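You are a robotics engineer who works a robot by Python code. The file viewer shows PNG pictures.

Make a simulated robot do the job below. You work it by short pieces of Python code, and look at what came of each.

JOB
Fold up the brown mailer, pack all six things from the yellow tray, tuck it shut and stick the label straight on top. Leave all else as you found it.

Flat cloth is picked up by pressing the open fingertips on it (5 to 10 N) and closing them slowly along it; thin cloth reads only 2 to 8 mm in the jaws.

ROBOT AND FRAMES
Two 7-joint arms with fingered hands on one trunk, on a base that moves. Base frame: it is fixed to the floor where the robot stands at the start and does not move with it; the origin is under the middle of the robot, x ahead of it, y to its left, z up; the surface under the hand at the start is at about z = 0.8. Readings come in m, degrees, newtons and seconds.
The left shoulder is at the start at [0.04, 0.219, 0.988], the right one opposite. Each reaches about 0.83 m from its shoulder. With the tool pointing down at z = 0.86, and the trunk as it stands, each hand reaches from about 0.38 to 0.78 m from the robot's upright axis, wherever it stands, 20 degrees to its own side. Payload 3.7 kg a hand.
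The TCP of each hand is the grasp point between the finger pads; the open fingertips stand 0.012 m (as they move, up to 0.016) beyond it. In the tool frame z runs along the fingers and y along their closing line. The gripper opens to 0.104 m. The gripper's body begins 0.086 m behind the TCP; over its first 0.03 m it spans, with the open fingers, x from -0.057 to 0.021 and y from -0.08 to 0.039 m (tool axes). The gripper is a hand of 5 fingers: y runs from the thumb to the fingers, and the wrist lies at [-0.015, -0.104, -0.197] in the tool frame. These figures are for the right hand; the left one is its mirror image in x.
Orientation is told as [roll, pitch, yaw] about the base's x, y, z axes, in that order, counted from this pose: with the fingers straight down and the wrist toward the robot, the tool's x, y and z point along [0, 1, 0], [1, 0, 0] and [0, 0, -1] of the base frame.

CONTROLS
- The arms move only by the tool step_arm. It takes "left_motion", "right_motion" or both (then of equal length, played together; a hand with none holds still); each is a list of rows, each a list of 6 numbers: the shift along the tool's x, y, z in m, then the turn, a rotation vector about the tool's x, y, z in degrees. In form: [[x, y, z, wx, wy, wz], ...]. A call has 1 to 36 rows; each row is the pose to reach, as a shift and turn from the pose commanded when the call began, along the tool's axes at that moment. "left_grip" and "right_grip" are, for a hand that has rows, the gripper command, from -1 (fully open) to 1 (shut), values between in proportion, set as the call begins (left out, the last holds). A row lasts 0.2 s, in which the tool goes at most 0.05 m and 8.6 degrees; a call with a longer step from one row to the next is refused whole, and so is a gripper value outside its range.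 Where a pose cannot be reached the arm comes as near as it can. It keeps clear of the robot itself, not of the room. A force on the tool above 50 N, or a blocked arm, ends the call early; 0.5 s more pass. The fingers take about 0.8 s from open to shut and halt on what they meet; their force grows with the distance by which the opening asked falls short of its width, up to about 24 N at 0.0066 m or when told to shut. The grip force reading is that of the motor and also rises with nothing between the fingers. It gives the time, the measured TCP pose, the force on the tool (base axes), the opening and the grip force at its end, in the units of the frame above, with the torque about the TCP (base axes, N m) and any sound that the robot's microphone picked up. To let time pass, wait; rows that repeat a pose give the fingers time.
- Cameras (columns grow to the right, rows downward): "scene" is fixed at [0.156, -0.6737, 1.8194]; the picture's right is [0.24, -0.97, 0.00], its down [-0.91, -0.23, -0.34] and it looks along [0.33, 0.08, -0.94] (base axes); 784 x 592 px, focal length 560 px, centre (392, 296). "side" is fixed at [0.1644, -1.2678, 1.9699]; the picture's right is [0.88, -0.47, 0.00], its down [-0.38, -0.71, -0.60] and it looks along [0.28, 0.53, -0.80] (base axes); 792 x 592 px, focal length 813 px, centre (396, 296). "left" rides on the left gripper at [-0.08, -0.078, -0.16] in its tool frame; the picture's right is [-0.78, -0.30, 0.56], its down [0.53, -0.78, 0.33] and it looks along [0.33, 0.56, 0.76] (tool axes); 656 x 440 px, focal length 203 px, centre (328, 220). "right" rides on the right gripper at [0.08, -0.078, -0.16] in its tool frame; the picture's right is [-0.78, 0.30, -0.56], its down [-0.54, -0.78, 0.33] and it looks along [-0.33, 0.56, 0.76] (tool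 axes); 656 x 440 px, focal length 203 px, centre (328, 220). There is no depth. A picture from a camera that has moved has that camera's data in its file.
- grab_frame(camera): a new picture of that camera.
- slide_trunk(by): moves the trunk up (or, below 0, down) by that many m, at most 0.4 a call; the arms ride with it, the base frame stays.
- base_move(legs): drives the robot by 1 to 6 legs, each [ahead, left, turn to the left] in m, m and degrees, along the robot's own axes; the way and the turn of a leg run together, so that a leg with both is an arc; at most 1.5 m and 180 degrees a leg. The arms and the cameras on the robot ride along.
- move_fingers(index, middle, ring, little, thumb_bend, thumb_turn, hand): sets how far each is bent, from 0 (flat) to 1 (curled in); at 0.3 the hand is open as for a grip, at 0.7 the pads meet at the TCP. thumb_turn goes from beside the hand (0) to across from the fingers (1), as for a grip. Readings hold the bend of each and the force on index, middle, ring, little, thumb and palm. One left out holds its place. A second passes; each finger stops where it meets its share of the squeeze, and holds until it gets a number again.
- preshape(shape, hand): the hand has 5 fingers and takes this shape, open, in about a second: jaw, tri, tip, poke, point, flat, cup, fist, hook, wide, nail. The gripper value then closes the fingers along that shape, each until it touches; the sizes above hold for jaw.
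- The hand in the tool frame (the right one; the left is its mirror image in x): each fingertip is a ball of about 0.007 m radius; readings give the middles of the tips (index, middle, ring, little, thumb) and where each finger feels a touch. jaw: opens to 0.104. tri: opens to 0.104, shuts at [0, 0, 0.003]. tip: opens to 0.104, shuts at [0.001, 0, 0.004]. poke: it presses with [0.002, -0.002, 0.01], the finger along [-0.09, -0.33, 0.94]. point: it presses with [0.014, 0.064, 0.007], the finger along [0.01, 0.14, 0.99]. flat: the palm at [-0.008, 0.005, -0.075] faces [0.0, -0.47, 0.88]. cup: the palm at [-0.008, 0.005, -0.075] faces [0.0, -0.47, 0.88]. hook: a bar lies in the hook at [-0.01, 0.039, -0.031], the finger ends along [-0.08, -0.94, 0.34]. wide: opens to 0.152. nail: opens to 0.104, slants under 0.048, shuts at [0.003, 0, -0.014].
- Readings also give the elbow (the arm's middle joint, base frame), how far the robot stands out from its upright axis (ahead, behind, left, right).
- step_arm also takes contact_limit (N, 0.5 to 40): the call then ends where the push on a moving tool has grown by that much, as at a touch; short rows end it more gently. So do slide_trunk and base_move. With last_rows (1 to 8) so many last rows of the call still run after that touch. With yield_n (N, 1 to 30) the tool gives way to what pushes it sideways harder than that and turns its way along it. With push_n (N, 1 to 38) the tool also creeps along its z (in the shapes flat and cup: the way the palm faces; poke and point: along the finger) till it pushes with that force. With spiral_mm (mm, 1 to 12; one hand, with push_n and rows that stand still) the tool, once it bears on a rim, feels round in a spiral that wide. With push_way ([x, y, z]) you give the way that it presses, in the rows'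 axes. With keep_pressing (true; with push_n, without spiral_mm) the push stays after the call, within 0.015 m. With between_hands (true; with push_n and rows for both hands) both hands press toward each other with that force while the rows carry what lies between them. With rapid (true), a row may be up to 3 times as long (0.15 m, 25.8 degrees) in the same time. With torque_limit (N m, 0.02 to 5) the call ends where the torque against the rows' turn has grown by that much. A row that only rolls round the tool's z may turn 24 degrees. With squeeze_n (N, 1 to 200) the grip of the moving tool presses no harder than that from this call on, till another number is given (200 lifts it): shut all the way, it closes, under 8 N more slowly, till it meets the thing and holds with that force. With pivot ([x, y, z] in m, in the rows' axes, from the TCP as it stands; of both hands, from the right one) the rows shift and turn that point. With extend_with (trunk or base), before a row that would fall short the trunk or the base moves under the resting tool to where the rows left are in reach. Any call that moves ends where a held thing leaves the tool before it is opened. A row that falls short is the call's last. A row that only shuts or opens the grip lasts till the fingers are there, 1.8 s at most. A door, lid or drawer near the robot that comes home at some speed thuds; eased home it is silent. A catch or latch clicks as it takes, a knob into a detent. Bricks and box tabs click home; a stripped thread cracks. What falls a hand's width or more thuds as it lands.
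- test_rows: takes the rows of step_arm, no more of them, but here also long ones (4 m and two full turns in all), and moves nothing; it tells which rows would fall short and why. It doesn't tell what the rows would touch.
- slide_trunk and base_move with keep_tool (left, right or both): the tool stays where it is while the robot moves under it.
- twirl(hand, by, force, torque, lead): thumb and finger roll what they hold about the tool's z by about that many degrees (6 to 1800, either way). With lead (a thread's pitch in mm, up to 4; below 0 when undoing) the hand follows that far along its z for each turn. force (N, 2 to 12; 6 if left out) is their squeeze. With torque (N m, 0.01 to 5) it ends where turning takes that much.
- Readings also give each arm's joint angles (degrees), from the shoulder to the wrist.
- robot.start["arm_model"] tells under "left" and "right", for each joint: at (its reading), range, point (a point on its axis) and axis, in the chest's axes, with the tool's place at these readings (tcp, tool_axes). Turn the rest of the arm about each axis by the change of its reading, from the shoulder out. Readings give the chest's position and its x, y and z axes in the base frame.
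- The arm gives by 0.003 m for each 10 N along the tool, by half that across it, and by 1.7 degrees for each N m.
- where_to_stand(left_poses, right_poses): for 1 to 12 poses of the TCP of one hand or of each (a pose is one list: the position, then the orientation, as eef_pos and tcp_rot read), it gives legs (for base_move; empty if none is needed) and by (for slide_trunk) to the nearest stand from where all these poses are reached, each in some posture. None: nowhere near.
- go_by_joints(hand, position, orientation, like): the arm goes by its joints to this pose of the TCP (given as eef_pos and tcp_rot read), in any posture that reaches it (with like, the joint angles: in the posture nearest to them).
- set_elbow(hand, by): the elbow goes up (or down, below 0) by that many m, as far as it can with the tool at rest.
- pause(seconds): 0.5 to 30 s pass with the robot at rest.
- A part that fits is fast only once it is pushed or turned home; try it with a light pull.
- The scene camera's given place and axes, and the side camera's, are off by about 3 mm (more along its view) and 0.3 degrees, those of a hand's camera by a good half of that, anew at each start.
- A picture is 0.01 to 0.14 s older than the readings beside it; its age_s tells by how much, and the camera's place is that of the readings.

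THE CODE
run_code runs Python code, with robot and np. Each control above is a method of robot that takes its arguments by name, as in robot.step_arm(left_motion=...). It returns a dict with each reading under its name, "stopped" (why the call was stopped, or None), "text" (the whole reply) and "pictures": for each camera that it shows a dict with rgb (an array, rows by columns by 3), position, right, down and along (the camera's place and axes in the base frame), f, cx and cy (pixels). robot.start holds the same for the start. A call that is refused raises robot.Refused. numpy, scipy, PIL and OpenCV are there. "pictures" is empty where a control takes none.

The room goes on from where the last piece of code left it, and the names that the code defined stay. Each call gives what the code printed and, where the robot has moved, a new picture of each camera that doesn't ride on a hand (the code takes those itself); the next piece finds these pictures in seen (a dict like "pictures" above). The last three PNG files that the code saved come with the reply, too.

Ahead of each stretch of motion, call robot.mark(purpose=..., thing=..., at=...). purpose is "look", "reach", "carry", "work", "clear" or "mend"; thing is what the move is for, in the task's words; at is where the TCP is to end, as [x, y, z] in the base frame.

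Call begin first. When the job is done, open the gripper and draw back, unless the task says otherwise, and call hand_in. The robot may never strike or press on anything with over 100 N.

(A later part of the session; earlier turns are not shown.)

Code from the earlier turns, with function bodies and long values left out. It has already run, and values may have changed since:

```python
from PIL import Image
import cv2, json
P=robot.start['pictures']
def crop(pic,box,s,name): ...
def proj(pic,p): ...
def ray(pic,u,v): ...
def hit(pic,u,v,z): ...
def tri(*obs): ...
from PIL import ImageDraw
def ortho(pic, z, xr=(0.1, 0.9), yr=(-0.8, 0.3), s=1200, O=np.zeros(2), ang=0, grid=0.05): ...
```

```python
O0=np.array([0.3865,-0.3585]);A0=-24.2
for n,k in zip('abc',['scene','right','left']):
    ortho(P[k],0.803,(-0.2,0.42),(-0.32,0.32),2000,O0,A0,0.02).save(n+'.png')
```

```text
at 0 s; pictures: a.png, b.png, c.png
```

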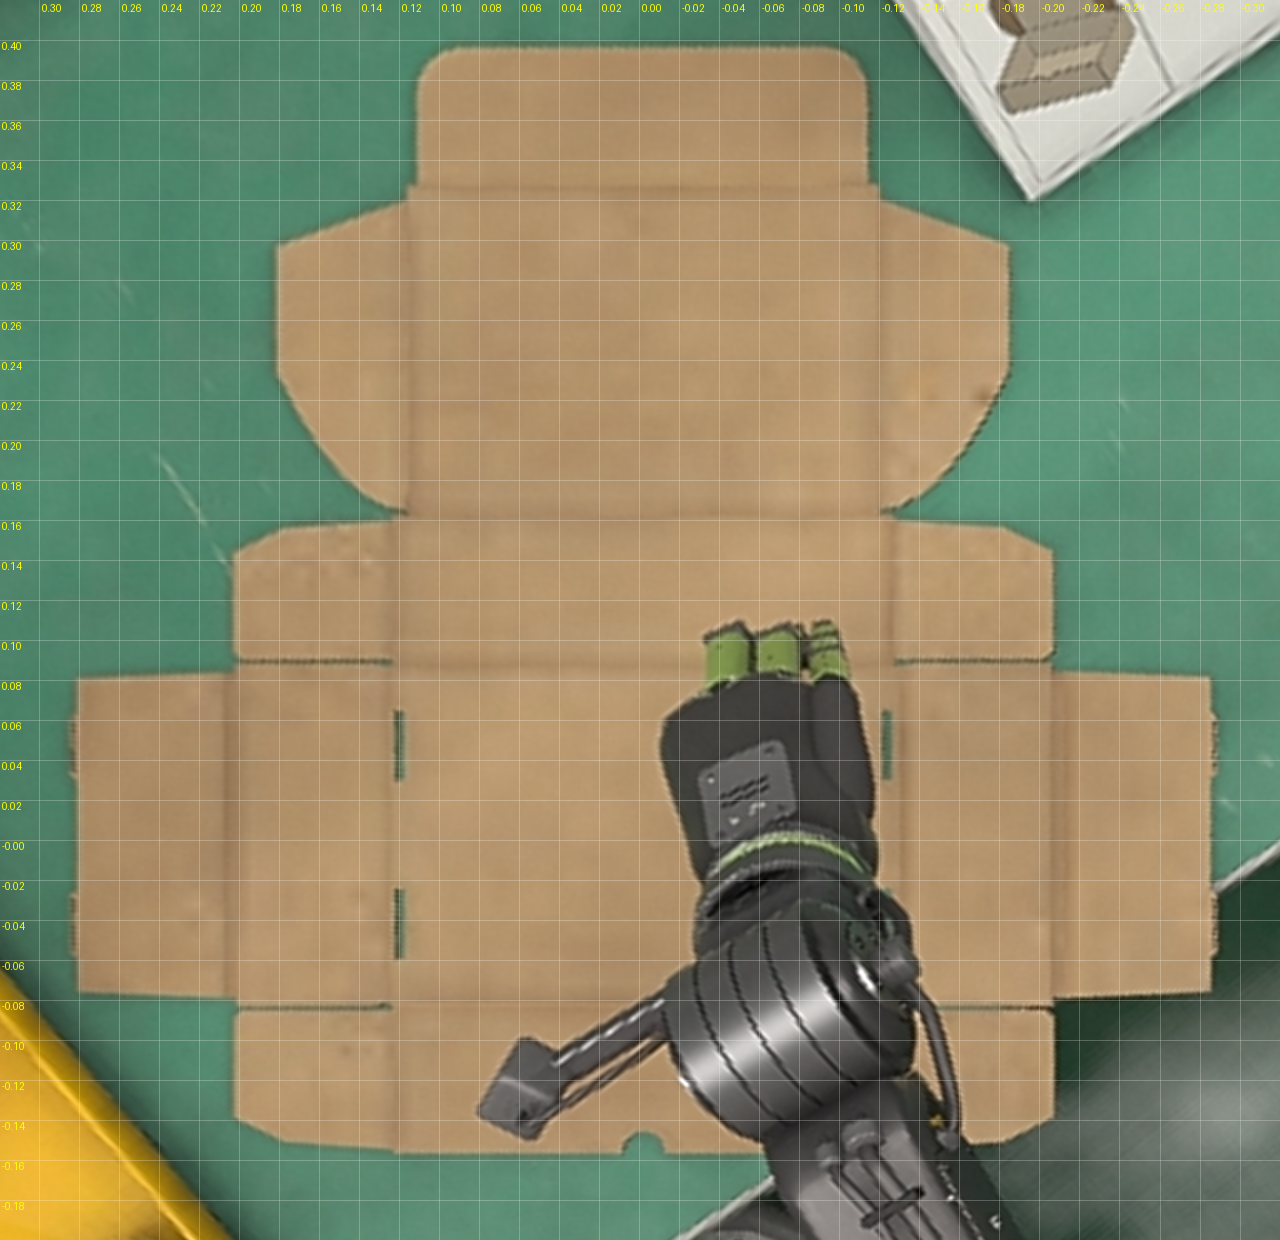

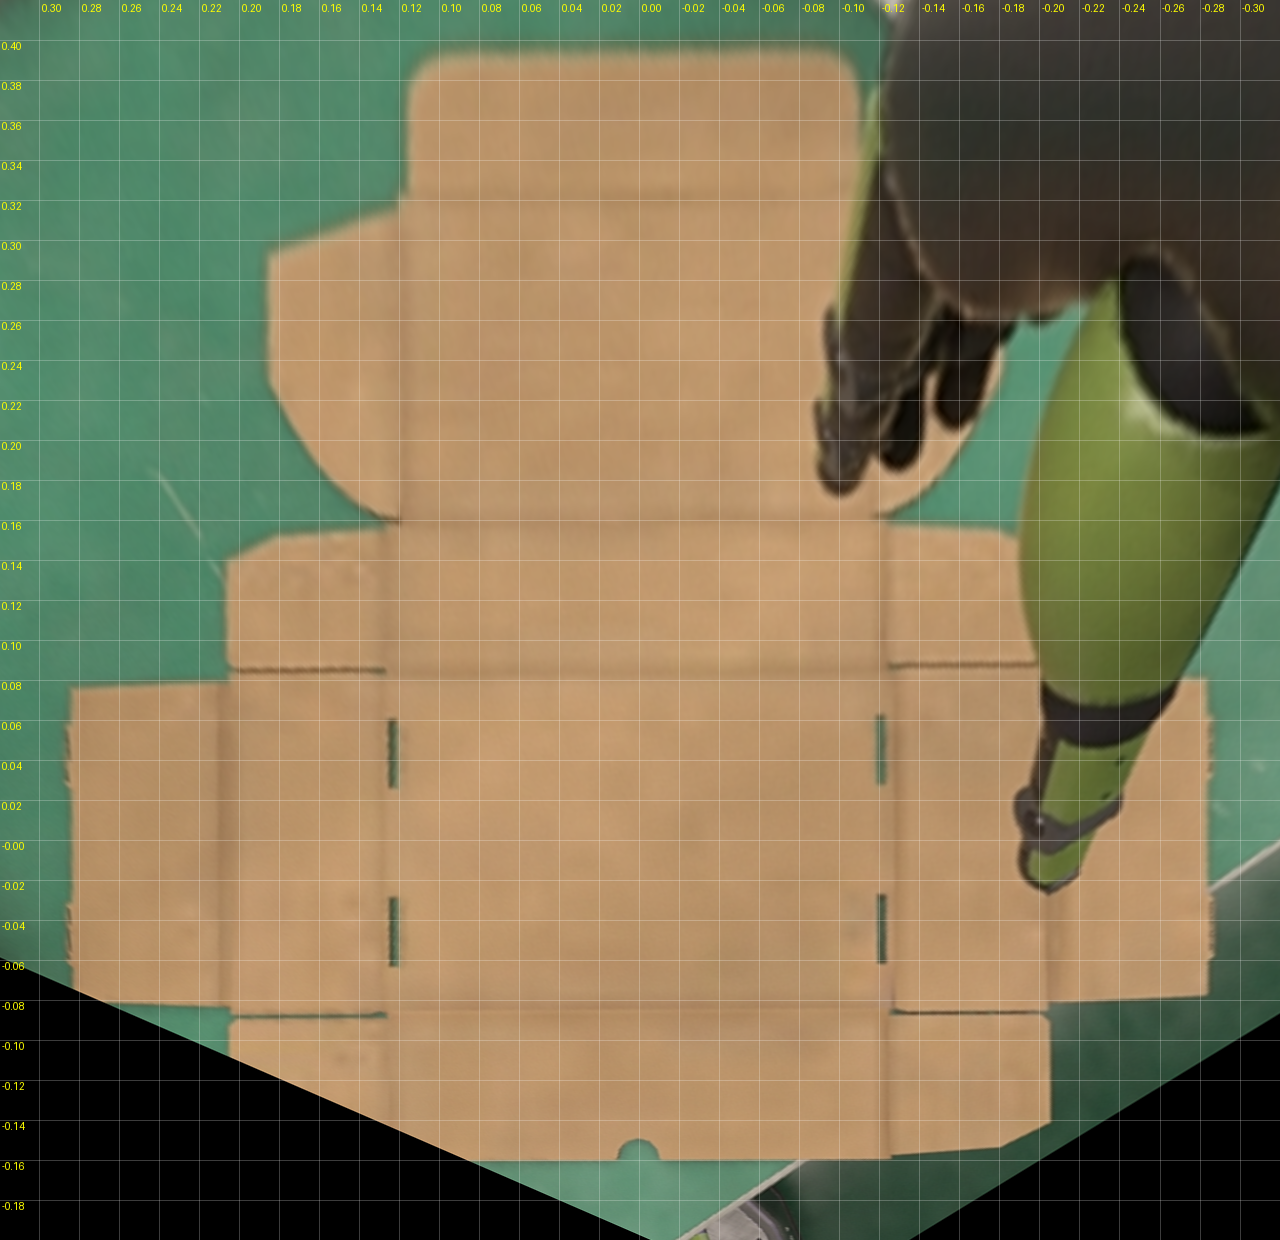

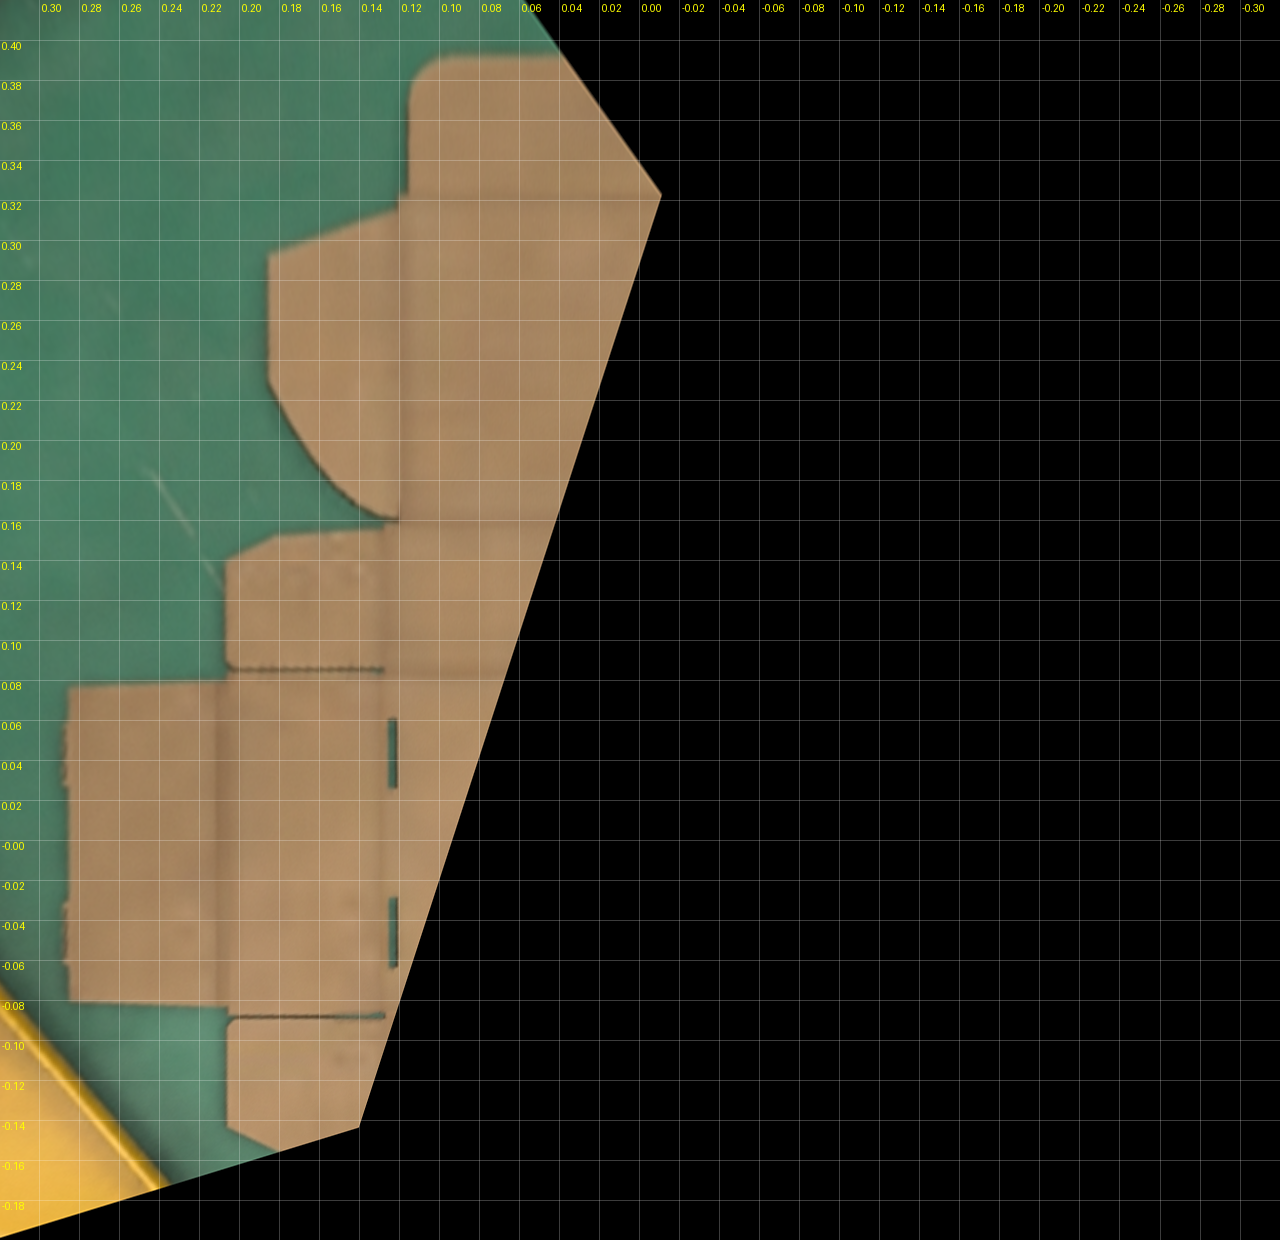

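```python
def grab(cam,n=1):
    acc=None
    for i in range(n):
        r=robot.grab_frame(camera=cam); p=r['pictures'][cam]
        acc=p['rgb'].astype(np.float32) if acc is None else acc+p['rgb']
    p=dict(p); p['rgb']=(acc/n).clip(0,255).astype(np.uint8); return p
P0={k:grab(k,3) for k in ['scene','side','left','right']}
crop(P0['right'],(270,160,430,350),6,'a.png')
crop(P0['side'],(130,180,320,320),6,'b.png')
crop(P0['side'],(190,0,330,120),8,'c.png')
```

```text
at 0 s; pictures: a.png, b.png, c.png
```

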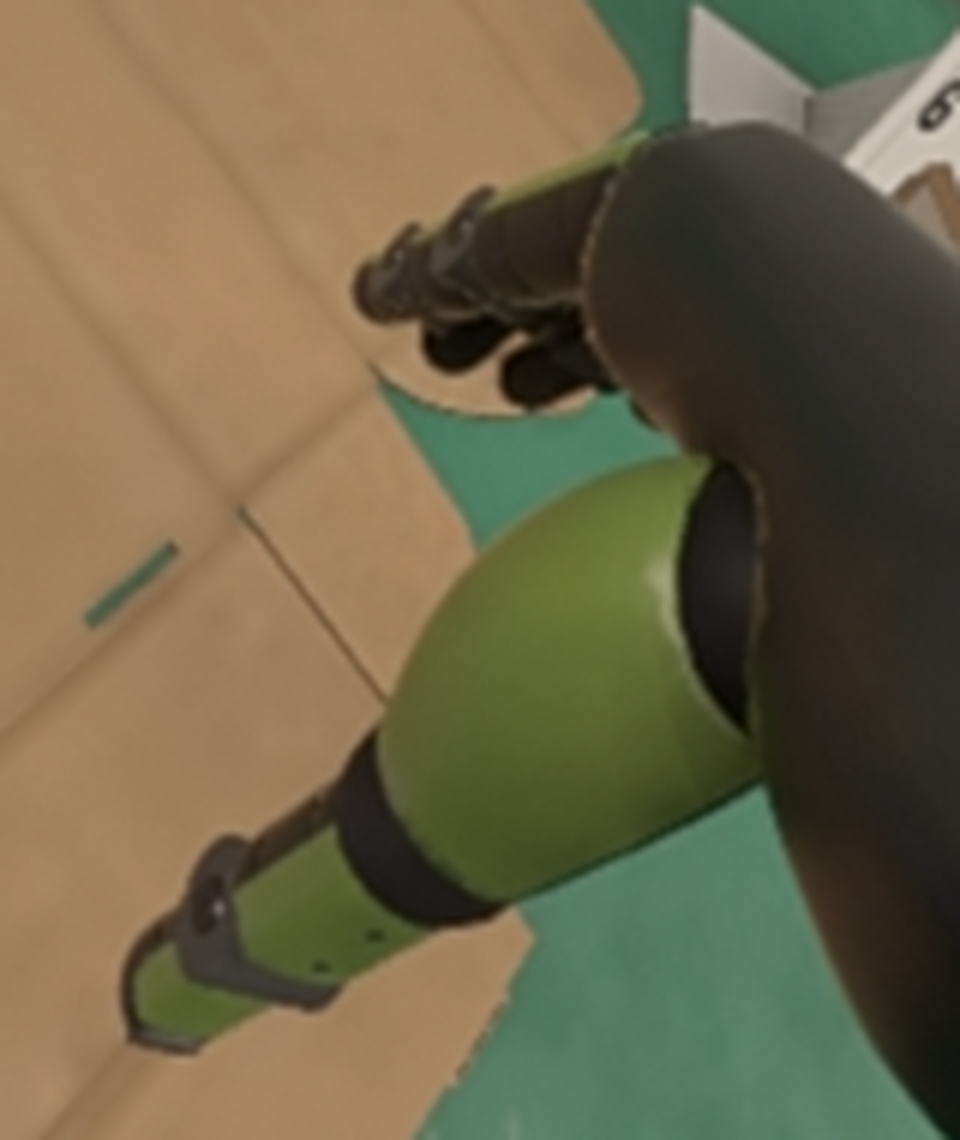

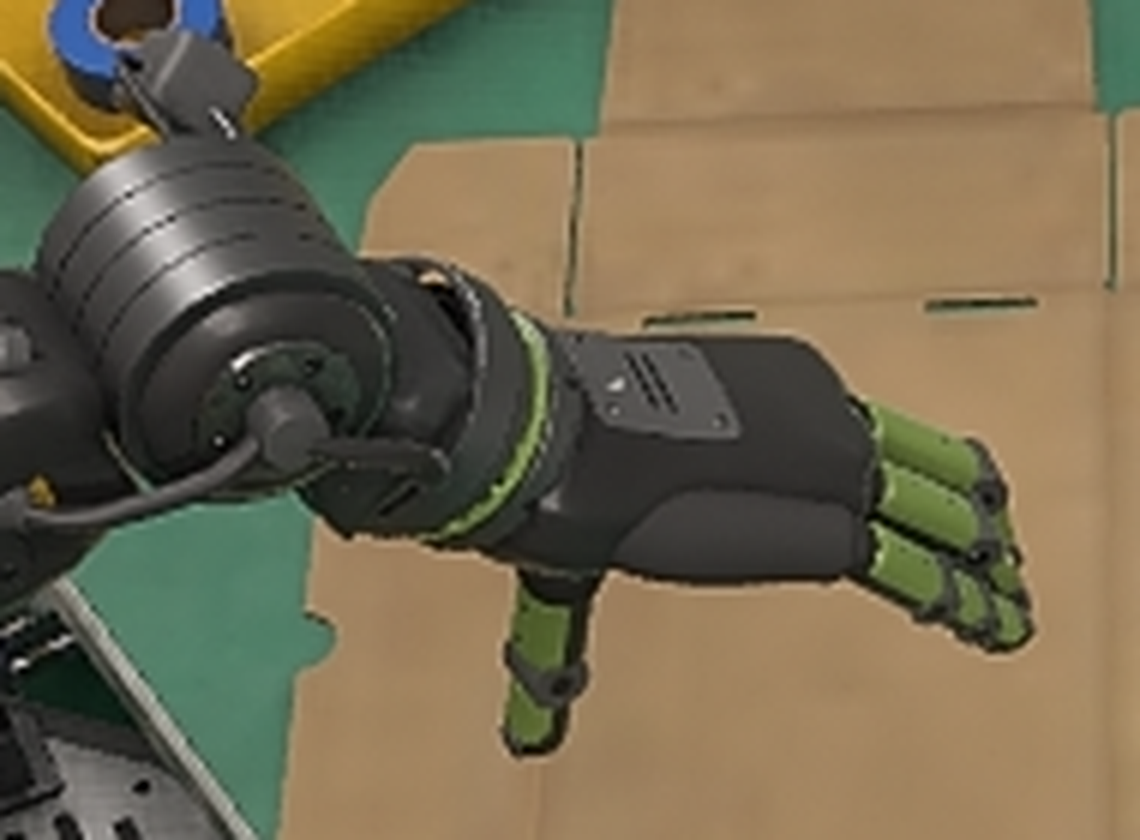

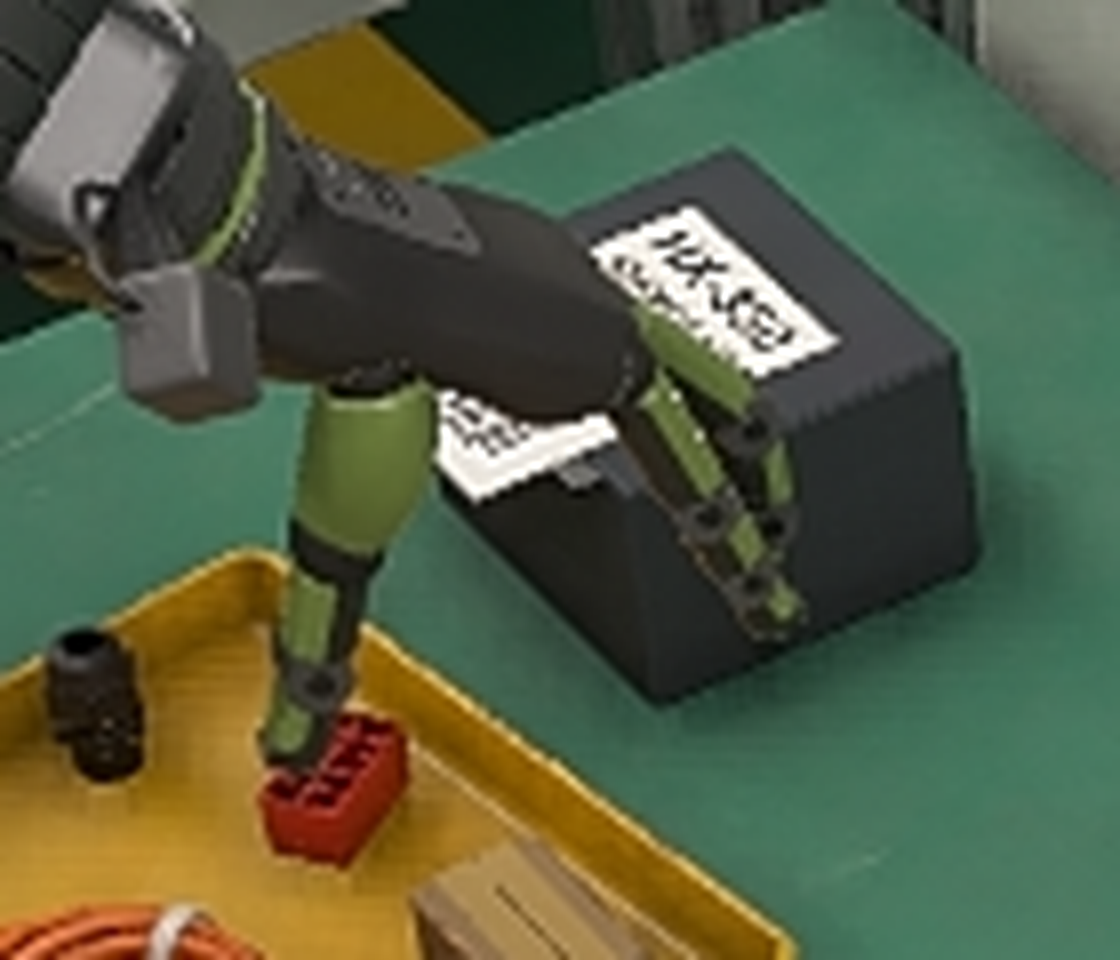

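```python
from scipy.spatial.transform import Rotation as Rot, Slerp
from scipy.optimize import least_squares
R0=np.array([[0,1,0],[1,0,0],[0,0,-1.]]).T
def rpy2R(r): return Rot.from_euler('xyz',r,degrees=True).as_matrix()@R0
def R2rpy(R): return Rot.from_matrix(R@R0.T).as_euler('xyz',degrees=True)
def rot(ax,deg):
    ax={'x':[1,0,0],'y':[0,1,0],'z':[0,0,1]}[ax] if isinstance(ax,str) else ax
    ax=np.array(ax,float); return Rot.from_rotvec(ax/np.linalg.norm(ax)*np.radians(deg)).as_matrix()
AM=robot.start['arm_model']
def fk(h,q,full=False):
    m=AM[h]; R=np.eye(3); t=np.zeros(3); pts=[]
    for i in range(7):
        p=np.array(m['point'][i]); Ri=rot(m['axis'][i],q[i]-m['at'][i])
        pts.append(R@p+t)
        t=t+R@(p-Ri@p); R=R@Ri
    P_=R@np.array(m['tcp'])+t; RR=R@np.array(m['tool_axes']).T
    return (P_,RR,np.array(pts)) if full else (P_,RR)
def ik(h,p,R,chest,q0,w=0.002):
    cp,cR=chest; pl=cR.T@(p-cp); Rl=cR.T@R
    rg=np.array(AM[h]['range']); q0=np.clip(q0,rg[:,0]+3.1,rg[:,1]-3.1)
    def f(q):
        a,b=fk(h,q); return np.r_[(a-pl)*10,Rot.from_matrix(b@Rl.T).as_rotvec()*2,w*np.radians(q-q0)]
    s=least_squares(f,q0,bounds=(rg[:,0]+3,rg[:,1]-3),x_scale=30,max_nfev=60)
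    e=f(s.x); return s.x,np.linalg.norm(e[:3])/10,np.degrees(np.linalg.norm(e[3:6])/2)
# ---- box model (u ahead, v left, w up; w=0 is top of flat sheet)
class Box: pass
B=Box(); B.O=np.array([0.3866,-0.3569,0.803]); B.ang=-23.9
def b2w(p): return B.O+np.asarray(p,float)@rot('z',B.ang).T
def w2b(p): return (np.asarray(p,float)-B.O)@rot('z',B.ang)
HU=0.084;HV=0.128
def T_hinge(pt,ax,deg):
    R=rot(ax,deg); T=np.eye(4); T[:3,:3]=R; T[:3,3]=np.array(pt)-R@np.array(pt); return T
def panels(a):
    g=lambda k:a.get(k,0); out={}
    I=np.eye(4)
    out['base']=(I,[(-HU,-HV),(HU,-HV),(HU,HV),(-HU,HV)])
    Tf=T_hinge([-HU,0,0],[0,1,0],g('front')); Tb=T_hinge([HU,0,0],[0,-1,0],g('back'))
    out['front']=(Tf,[(-HU,-.126),(-.1595,-.126),(-.1595,-.01),(-.149,0),(-.1595,.01),(-.1595,.126),(-HU,.126)])
    out['back']=(Tb,[(HU,-.126),(.1595,-.126),(.1595,.126),(HU,.126)])
    Tl=Tb@T_hinge([.1595,0,0],[0,-1,0],g('lid'))
    out['lid']=(Tl,[(.1595,-.118),(.324,-.118),(.324,.118),(.1595,.118)])
    out['tuck']=(Tl@T_hinge([.324,0,0],[0,-1,0],g('tuck')),[(.324,-.113),(.375,-.113),(.389,-.107),(.394,-.093),(.394,.093),(.389,.107),(.375,.113),(.324,.113)])
    for s,n in((1,'L'),(-1,'R')):
        ear=[(.087,.126),(.087,.2055),(.142,.2055),(.154,.182),(.157,.126)]
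        out['ef'+n]=(Tf@T_hinge([0,s*.126,0],[s,0,0],g('ef'+n)),[(-x,s*y) for x,y in ear])
        out['eb'+n]=(Tb@T_hinge([0,s*.126,0],[s,0,0],g('eb'+n)),[(x,s*y) for x,y in ear])
        out['d'+n]=(Tl@T_hinge([0,s*.118,0],[s,0,0],g('d'+n)),[(x,s*y) for x,y in [(.161,.118),(.166,.135),(.18,.152),(.2,.167),(.231,.184),(.294,.184),(.317,.118)]])
        To=T_hinge([0,s*HV,0],[s,0,0],g('o'+n))
        out['o'+n]=(To,[(-.085,s*HV),(.085,s*HV),(.085,s*.205),(-.085,s*.205)])
        Ti=To@T_hinge([0,s*.205,0],[s,0,0],g('i'+n)/2)@T_hinge([0,s*.211,0],[s,0,0],g('i'+n)/2)
        out['i'+n]=(Ti,[(x,s*y) for x,y in [(-.081,.211),(.081,.211),(.0785,.284),(.06,.284),(.06,.287),(.029,.287),(.029,.284),(-.029,.284),(-.029,.287),(-.06,.287),(-.06,.284),(-.0785,.284)]])
        for t in(1,-1): out['slot%s%d'%(n,t)]=(I,[(t*.027,s*.12),(t*.062,s*.12),(t*.062,s*.124),(t*.027,s*.124)])
    res={}
    for k,(T,pl) in out.items():
        pl=np.array([(x,y,0,1) for x,y in pl]); res[k]=(pl@T.T)[:,:3]
    return res
def overlay(pic,a,box=None,s=3,name='a.png',extra=None,only=None):
    box=box or (0,0,pic['rgb'].shape[1],pic['rgb'].shape[0])
    im=Image.fromarray(pic['rgb']).crop(box); im=im.resize((int(im.width*s),int(im.height*s)),Image.BICUBIC)
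    d=ImageDraw.Draw(im,'RGBA')
    if a is not None:
      for k,pl in panels(a).items():
        if only and k not in only: continue
        W=b2w(pl)
        if np.any((W-pic['position'])@pic['along']<0.01): continue
        uv=(proj(pic,W)-box[:2])*s
        d.line([tuple(x) for x in uv]+[tuple(uv[0])],fill=(0,255,255,170),width=1)
    if extra is not None:
        for p in extra:
            x,y=(proj(pic,p)-box[:2])*s; d.ellipse([x-3,y-3,x+3,y+3],outline=(255,0,0,255))
    im.save(name); return im
overlay(P0['scene'],{},(120,150,440,470),4,'a.png'); overlay(P0['right'],{},(0,20,400,430),3,'b.png'); overlay(P0['left'],{},(400,0,656,440),3,'c.png')
```

```text
at 0 s; pictures: a.png, b.png, c.png
```

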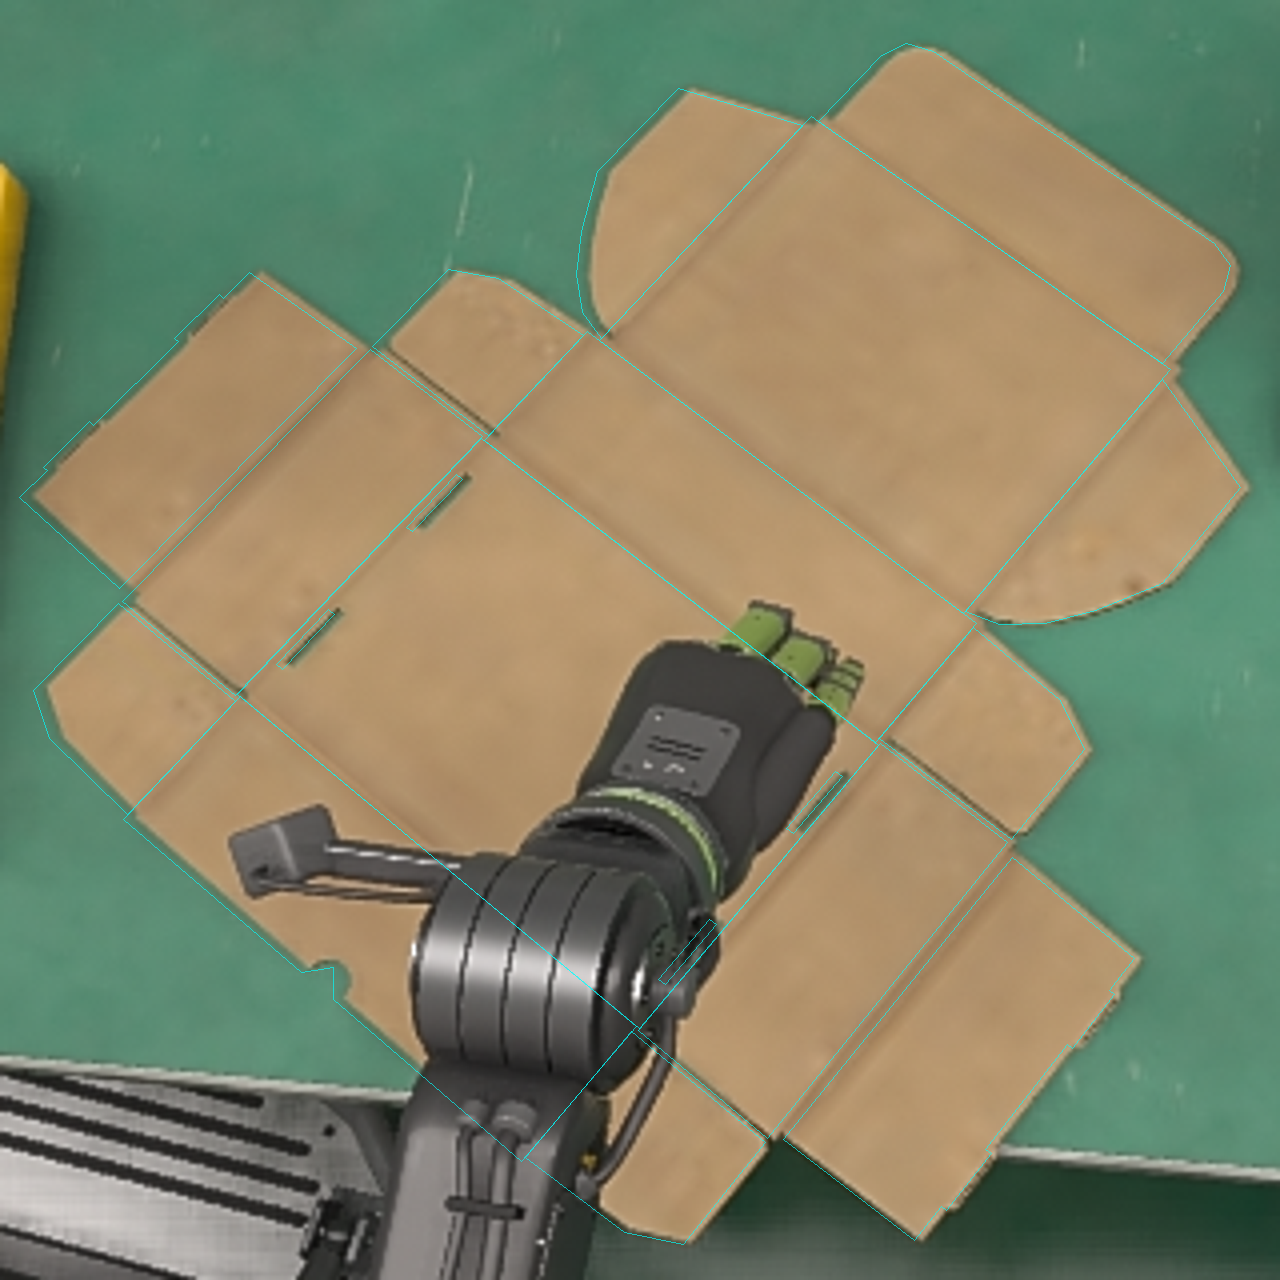

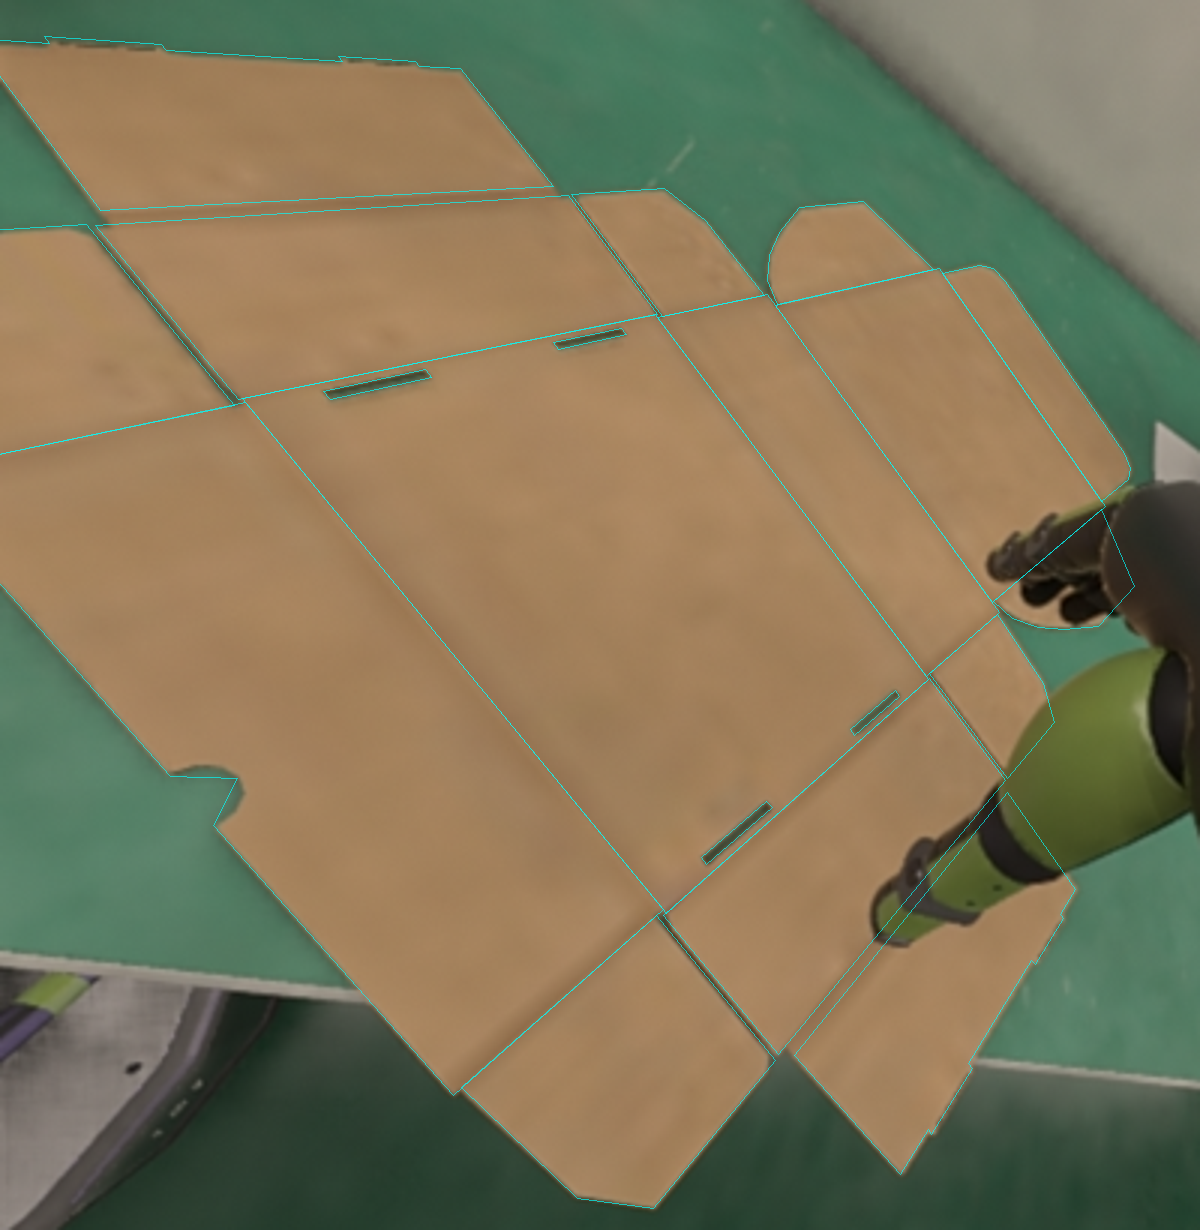

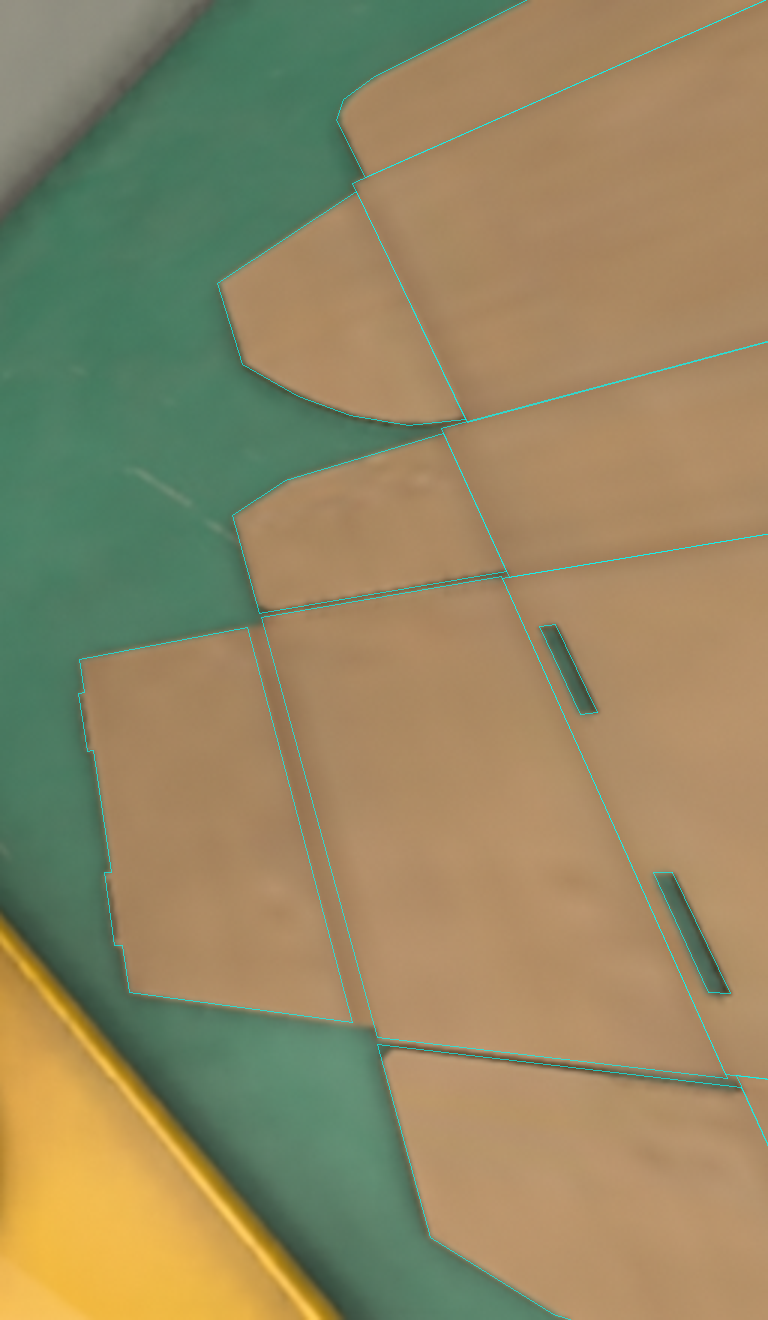

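```python
from scipy.ndimage import map_coordinates
def brown(pic):
    r=pic['rgb'].astype(float); return (r[...,0]-r[...,1])
def green(pic):
    r=pic['rgb'].astype(float); return (r[...,1]-r[...,0])>15
def outline_samples(a,step=0.004):
    S=[]
    for k,pl in panels(a).items():
        if k.startswith('slot'): continue
        c=pl.mean(0)
        for i in range(len(pl)):
            p,q=pl[i],pl[(i+1)%len(pl)]; L=np.linalg.norm(q-p)
            if L<0.015: continue
            t=(q-p)/L; n=(p-c)-t*((p-c)@t); n/=np.linalg.norm(n)
            for s in np.arange(0.005,L-0.004,step): S.append((p+t*s,t,n,k))
    return S
def find_edges(pic,S,rng=5):
    bm=brown(pic); out=[]
    for p,t,n,k in S:
        uv=proj(pic,b2w(p)); tt=proj(pic,b2w(p+t*1e-3))-uv; nn=proj(pic,b2w(p+n*1e-3))-uv
        if not(8<uv[0]<bm.shape[1]-8 and 8<uv[1]<bm.shape[0]-8): continue
        m=np.array([tt[1],-tt[0]]); m/=np.linalg.norm(m); m*=np.sign(m@nn)
        s=np.linspace(-rng,rng,8*rng+1); xy=uv+s[:,None]*m
        pr=map_coordinates(bm,[xy[:,1]-.5,xy[:,0]-.5],order=1)
        a_,b_=pr[:4].mean(),pr[-4:].mean()
        if a_>18 and b_<-25:
            fr=np.clip((pr-b_)/(a_-b_),0,1); s0=-rng+np.trapezoid(fr,s)
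            out.append((p,uv+s0*m,m,k))
    return out
def adj(pic,x):
    q=dict(pic); R=Rot.from_rotvec(x[3:]).as_matrix()
    q['position']=pic['position']+x[:3]
    for k in('right','down','along'): q[k]=R@pic[k]
    return q
S=outline_samples({})
COR={}
for cam in['right','left','scene','side']:
    x=np.zeros(6)
    for it in range(3):
        E=find_edges(adj(P0[cam],x),S)
        pp=b2w(np.array([e[0] for e in E])); uu=np.array([e[1] for e in E]); mm=np.array([e[2] for e in E])
        f=lambda x:np.r_[((proj(adj(P0[cam],x),pp)-uu)*mm).sum(1),x[:3]/0.003,x[3:]/0.005]
        x=least_squares(f,x,loss='soft_l1').x
    print(cam,len(E),np.round(x[:3]*1000,1),np.round(np.degrees(x[3:]),2),f(np.zeros(6))[:-6].std(),f(x)[:-6].std(),f(x)[:-6].mean())
    COR[cam]=x
```

```text
right 269 [ 0.9 -0.4 -0.2] [ 0.2   0.08 -0.06] 0.49279888496853075 0.27477331900690266 -0.04631226589523652
left 179 [ 0.5  0.3 -0.7] [-0.16  0.06  0.05] 0.3544454731976086 0.295068976311222 -0.07972650158304198
scene 390 [ 0.2  1.8 -1.1] [0.11 0.02 0.23] 1.8986010195846657 0.2322782281538301 -0.04739499822600977
side 352 [2.  2.2 2. ] [-0.16 -0.07  0.21] 0.4746735313871101 0.24593949143340252 -0.053361417741848036
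at 0 s; pictures: none, as the robot has not moved
```

```python
COR['left']=np.zeros(6);COR['right']=np.zeros(6)
def G(cam,n=1): return adj(grab(cam,n),COR[cam])
def Rb(yaw=0,pitch=0,roll=0):
    # roll about the hand's horizontal heading, applied after pitch
    return rot('z',yaw)@rot('x',roll)@rot('y',pitch)@R0
def pose_b(pt,R,off=(0,0,0)):
    # box-frame point where tool point `off` is to be -> world TCP pose
    Rw=rot('z',B.ang)@R
    return b2w(pt)-Rw@np.array(off,float),Rw
def plist(pr): return [float(x) for x in np.r_[pr[0],R2rpy(pr[1])]]
TH=np.array([0,-0.0595,0.002]); FT=np.array([0,0.106,-0.019])
KR={'R1':pose_b((-0.165,-0.04,0.006),Rb(25,-45),TH),'R2':pose_b((-0.06,-0.04,0.055),Rb(25,-25),TH),
 'R3':pose_b((0.24,-0.19,0.005),Rb(85,-28-40,180)@np.eye(3),FT),
 'R4':pose_b((0.07,-0.10,0.07),Rb(90,-28,70),FT),
 'R5':pose_b((-0.05,-0.27,-0.01),Rb(80,-13),FT),'R6':pose_b((0,-0.125,0.03),Rb(90,0))}
KL={'L1':pose_b((0.01,0.04,0.01),Rb(-90,0,22)),'L2':pose_b((0,0.29,0.006),Rb(-90,-45),TH),'L3':pose_b((0,0.125,0.03),Rb(-90,0))}
for k,v in {**KR,**KL}.items():
    print(k,np.round(plist(v),3),'wrist',np.round(w2b(v[0]+v[1]@[-0.015 if k[0]=='R' else .015,-.104,-.197]),3),'fdir',np.round(rot('z',-B.ang)@v[1]@[0,.88,.47],2))
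print(robot.where_to_stand(left_poses=[plist(v) for v in KL.values()],right_poses=[plist(v) for v in KR.values()]))
print(w2b([0,0,0]))
```

```text
R1 [  0.26   -0.326   0.852  -0.    -45.      1.1  ] wrist [-0.315 -0.126  0.115] fdir [0.87 0.4  0.29]
R2 [  0.369  -0.368   0.885   0.    -25.      1.1  ] wrist [-0.166 -0.106  0.217] fdir [ 0.9   0.42 -0.05]
R3 [  0.518  -0.647   0.913 180.     68.     61.1  ] wrist [ 0.204 -0.431  0.133] fdir [ 0.07  0.76 -0.64]
R4 [ 0.319 -0.529  0.85  72.184 -9.24  39.551] wrist [ 0.13  -0.369  0.076] fdir [-0.  1. -0.]
R5 [  0.176  -0.666   0.751  -0.    -13.     56.1  ] wrist [-0.078 -0.514  0.116] fdir [ 0.17  0.95 -0.26]
R6 [ 0.336 -0.471  0.833  0.     0.    66.1  ] wrist [ 0.015 -0.229  0.227] fdir [ 0.    0.88 -0.47]
L1 [   0.412   -0.324    0.813   22.       0.    -113.9  ] wrist [-0.05   0.144  0.198] fdir [ 0.18 -0.88 -0.44]
L2 [   0.488   -0.129    0.852    0.     -45.    -113.9  ] wrist [0.015 0.462 0.115] fdir [ 0.   -0.95  0.29]
L3 [   0.437   -0.243    0.833    0.       0.    -113.9  ] wrist [0.015 0.229 0.227] fdir [ 0.   -0.88 -0.47]
{'stopped': None, 'text': 'legs: None\nby: None', 'legs': None, 'by': None, 'pictures': {}}
[-0.49804561  0.1696695  -0.803     ]
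at 0 s; pictures: scene, side
```

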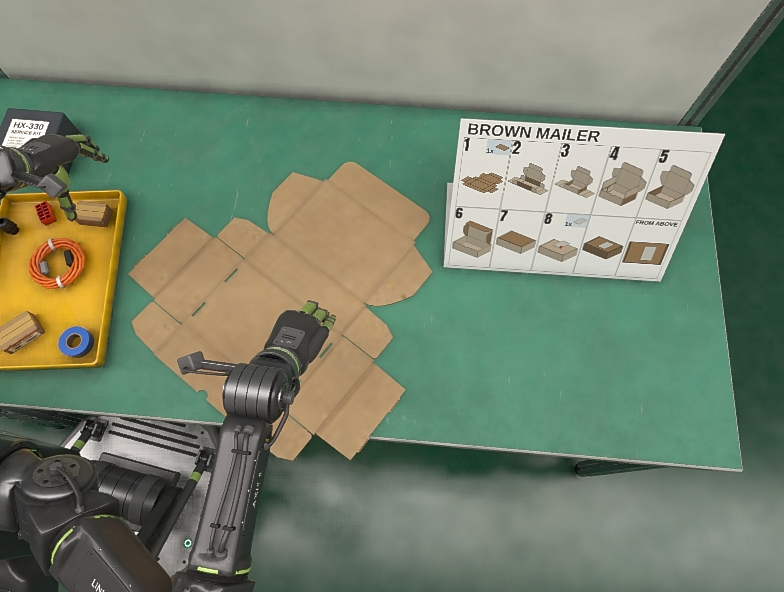

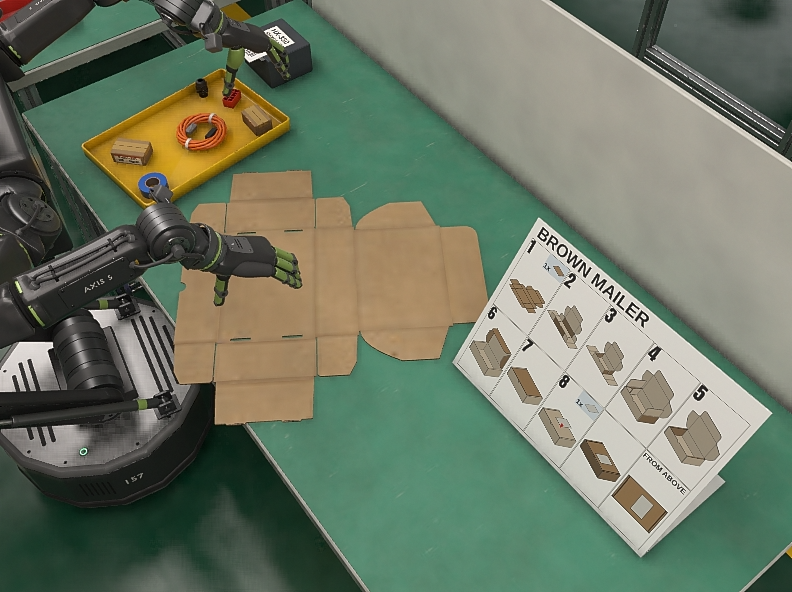

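```python
_AX={h:np.array(AM[h]['axis'])/np.linalg.norm(AM[h]['axis'],axis=1)[:,None] for h in AM}
_PT={h:np.array(AM[h]['point']) for h in AM}
def _rod(a,th):
    K=np.array([[0,-a[2],a[1]],[a[2],0,-a[0]],[-a[1],a[0],0]]); return np.eye(3)+np.sin(th)*K+(1-np.cos(th))*K@K
def fkj(h,q):
    R=np.eye(3);t=np.zeros(3);ps=[];ax=[];dq=np.radians(np.asarray(q)-AM[h]['at'])
    for i in range(7):
        p=_PT[h][i]; ps.append(R@p+t); ax.append(R@_AX[h][i]); Ri=_rod(_AX[h][i],dq[i]); t=t+R@(p-Ri@p); R=R@Ri
    Pp=R@np.array(AM[h]['tcp'])+t; RR=R@np.array(AM[h]['tool_axes']).T
    ps=np.array(ps);ax=np.array(ax)
    return Pp,RR,ps,np.vstack([np.cross(ax,Pp-ps).T,ax.T])
def ik(h,p,R,chest,q0,it=40):
    cp,cR=chest; pl=cR.T@(p-cp); Rl=cR.T@R; rg=np.array(AM[h]['range']); q=np.array(q0,float)
    Wt=np.array([1,1,1,.25,.25,.25])
    for i in range(it):
        a,b,ps,J=fkj(h,q); e=np.r_[pl-a,Rot.from_matrix(Rl@b.T).as_rotvec()]*Wt
        if np.linalg.norm(e)<2e-4: break
        J=J*Wt[:,None]; act=np.ones(7,bool)
        for _ in range(3):
            Jm=J*act; d=np.degrees(Jm.T@np.linalg.solve(Jm@Jm.T+1e-4*np.eye(6),e))
            bad=((q<=rg[:,0]+2.01)&(d<0))|((q>=rg[:,1]-2.01)&(d>0))
            if not bad.any(): break
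            act&=~bad
        d*=min(1,20/np.abs(d).max()); q=np.clip(q+d,rg[:,0]+2,rg[:,1]-2)
    return q,np.linalg.norm(e),ps@cR.T+cp
def stand(u,v,head,dz): 
    c=b2w([u,v,0]); c[2]=0.9866+dz; return c,rot('z',B.ang+head)
rng=np.random.default_rng(0)
def best(h,pr,ch,n=12):
    rg=np.array(AM[h]['range']); res=[]
    for i in range(n):
        q,e,ps=ik(h,*pr,ch,rng.uniform(rg[:,0]*.8,rg[:,1]*.8) if i else AM[h]['at'])
        if e<1e-3 and ps[3][2]>0.9: res.append((min((q-rg[:,0]).min(),(rg[:,1]-q).min()),q,ps))
    return max(res,key=lambda r:r[0]) if res else None
for st in[(-.40,0,0,0.05),(-.42,-.05,0,0.1),(-.45,-.1,10,0.1),(-.36,-.12,15,0.1)]:
    ch=stand(*st); print(st)
    for k,v in {**KR,**KL}.items():
        r=best('right' if k[0]=='R' else 'left',v,ch)
        print('  ',k,None if r is None else (round(r[0]),np.round(r[1]),np.round(w2b(r[2][3]),2)))
for k,v in KR.items(): print(k,robot.where_to_stand(right_poses=[plist(v)])['text'])
for k,v in KL.items(): print(k,robot.where_to_stand(left_poses=[plist(v)])['text'])
```

```text
(-0.4, 0, 0, 0.05)
   R1 None
   R2 None
   R3 (6, array([  76.,   21.,   -1.,    8., -101.,  103., -100.]), array([-0.07, -0.33,  0.18]))
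   R4 (23, array([  80.,   47., -105.,   64.,   -6.,   92.,  138.]), array([-0.13, -0.43,  0.19]))
   R5 (45, array([ 63.,  91., -86.,  99., -38.,  62.,  83.]), array([-0.35, -0.53,  0.23]))
   R6 (26, array([ 61.,  49., -55., 112., -82.,  77., 146.]), array([-0.16, -0.45,  0.14]))
   L1 (20, array([ 104.,   41., -113.,  124.,   70.,  -34.,   -4.]), array([-0.12,  0.42,  0.28]))
   L2 (38, array([ 33.,  67., -37.,  89., -27.,  77.,  90.]), array([-0.27,  0.51,  0.13]))
   L3 (32, array([ 66.,  50., -60., 112., 100., -74., -34.]), array([-0.16,  0.45,  0.15]))
(-0.42, -0.05, 0, 0.1)
   R1 None
   R2 (2, array([ 107.,   18., -121.,  134., -162.,   76.,  -64.]), array([-0.08, -0.35,  0.36]))
   R3 None
   R4 (12, array([  47.,   28.,  -38.,   54.,  126., -103.,  -23.]), array([-0.16, -0.41,  0.1 ]))
   R5 (45, array([ 34.,  82., -60.,  99., -45.,  54.,  88.]), array([-0.34, -0.58,  0.24]))
   R6 (32, array([ 50.,  34., -46., 106.,  83., -83., -35.]), array([-0.17, -0.43,  0.12]))
   L1 (24, array([ 51.,  47., -60., 120.,  68., -59., -35.]), array([-0.2 ,  0.39,  0.15]))
   L2 (28, array([ 43.,  65., -54.,  71., -22.,  87.,  78.]), array([-0.27,  0.45,  0.18]))
   L3 (25, array([ 41.,  43., -32., 105., -92.,  90., 134.]), array([-0.21,  0.38,  0.11]))
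(-0.45, -0.1, 10, 0.1)
   R1 (2, array([  57.,   17., -114.,  139.,  -38., -113.,   89.]), array([-0.11, -0.34,  0.11]))
   R2 (14, array([ 62.,  26., -78., 130.,   8., -91.,  74.]), array([-0.1 , -0.38,  0.15]))
   R3 (14, array([  79.,   28., -124.,   16.,   22.,   85., -109.]), array([-0.07, -0.39,  0.22]))
   R4 (21, array([ 45.,  37., -42.,  60., 134., -94., -23.]), array([-0.15, -0.45,  0.11]))
   R5 (38, array([ 24.,  90., -57., 106., -36.,  41.,  84.]), array([-0.3 , -0.62,  0.28]))
   R6 (38, array([ 57.,  44., -57., 106.,  87., -71., -28.]), array([-0.13, -0.48,  0.16]))
   L1 (40, array([ 74.,  42., -85., 104., -92.,  47., 129.]), array([-0.25,  0.36,  0.22]))
   L2 (7, array([  83.,   36., -134.,   31., -157., -107., -122.]), array([-0.22,  0.34,  0.24]))
   L3 (43, array([ 85.,  43., -92.,  84., 121., -66., -67.]), array([-0.24,  0.37,  0.26]))
(-0.36, -0.12, 15, 0.1)
   R1 (3, array([ -63.,  -12.,  -50.,  137., -103.,  -13.,   56.]), array([-0.54, -0.31,  0.13]))
code9:25: RuntimeWarning: divide by zero encountered in scalar divide
  d*=min(1,20/np.abs(d).max()); q=np.clip(q+d,rg[:,0]+2,rg[:,1]-2)
   R2 (3, array([ 108.,    6., -120.,  141.,   31., -100.,  133.]), array([ 0.03, -0.25,  0.37]))
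   R3 (60, array([ 63.,  63., -79.,  76., -16.,  55., -99.]), array([-0.05, -0.55,  0.22]))
   R4 (22, array([ 26.,  56., -41.,  93., 142., -74., -23.]), array([-0.1 , -0.54,  0.12]))
   R5 (19, array([ 24., 107., -79., 125.,  -7.,  26.,  50.]), array([-0.21, -0.62,  0.35]))
   R6 (15, array([ 41.,  47., -45., 129.,  74., -76., -10.]), array([-0.06, -0.49,  0.12]))
   L1 (24, array([  45.,   41.,  -53.,  120., -106.,   67.,  130.]), array([-0.25,  0.34,  0.12]))
   L2 (16, array([ 68.,  52., -85.,  55., -16.,  99.,  70.]), array([-0.25,  0.39,  0.21]))
   L3 (34, array([ 59.,  46., -58., 102., 102., -81., -57.]), array([-0.24,  0.37,  0.17]))
R1 legs: []
by: 0.2
R2 legs: []
by: 0.0
R3 legs: [[0.075, -0.225, 0.0]]
by: 0.0
R4 legs: [[0.0, -0.225, 0.0]]
by: 0.0
R5 legs: [[0.0, -0.15, 0.0]]
by: 0.0
R6 legs: []
by: 0.0
L1 legs: [[0.0, -0.15, 0.0]]
by: 0.0
L2 legs: [[0.0, 0.0, -30.0]]
by: 0.0
L3 legs: [[0.075, -0.075, 0.0]]
by: 0.1
at 0 s; pictures: scene, side
```

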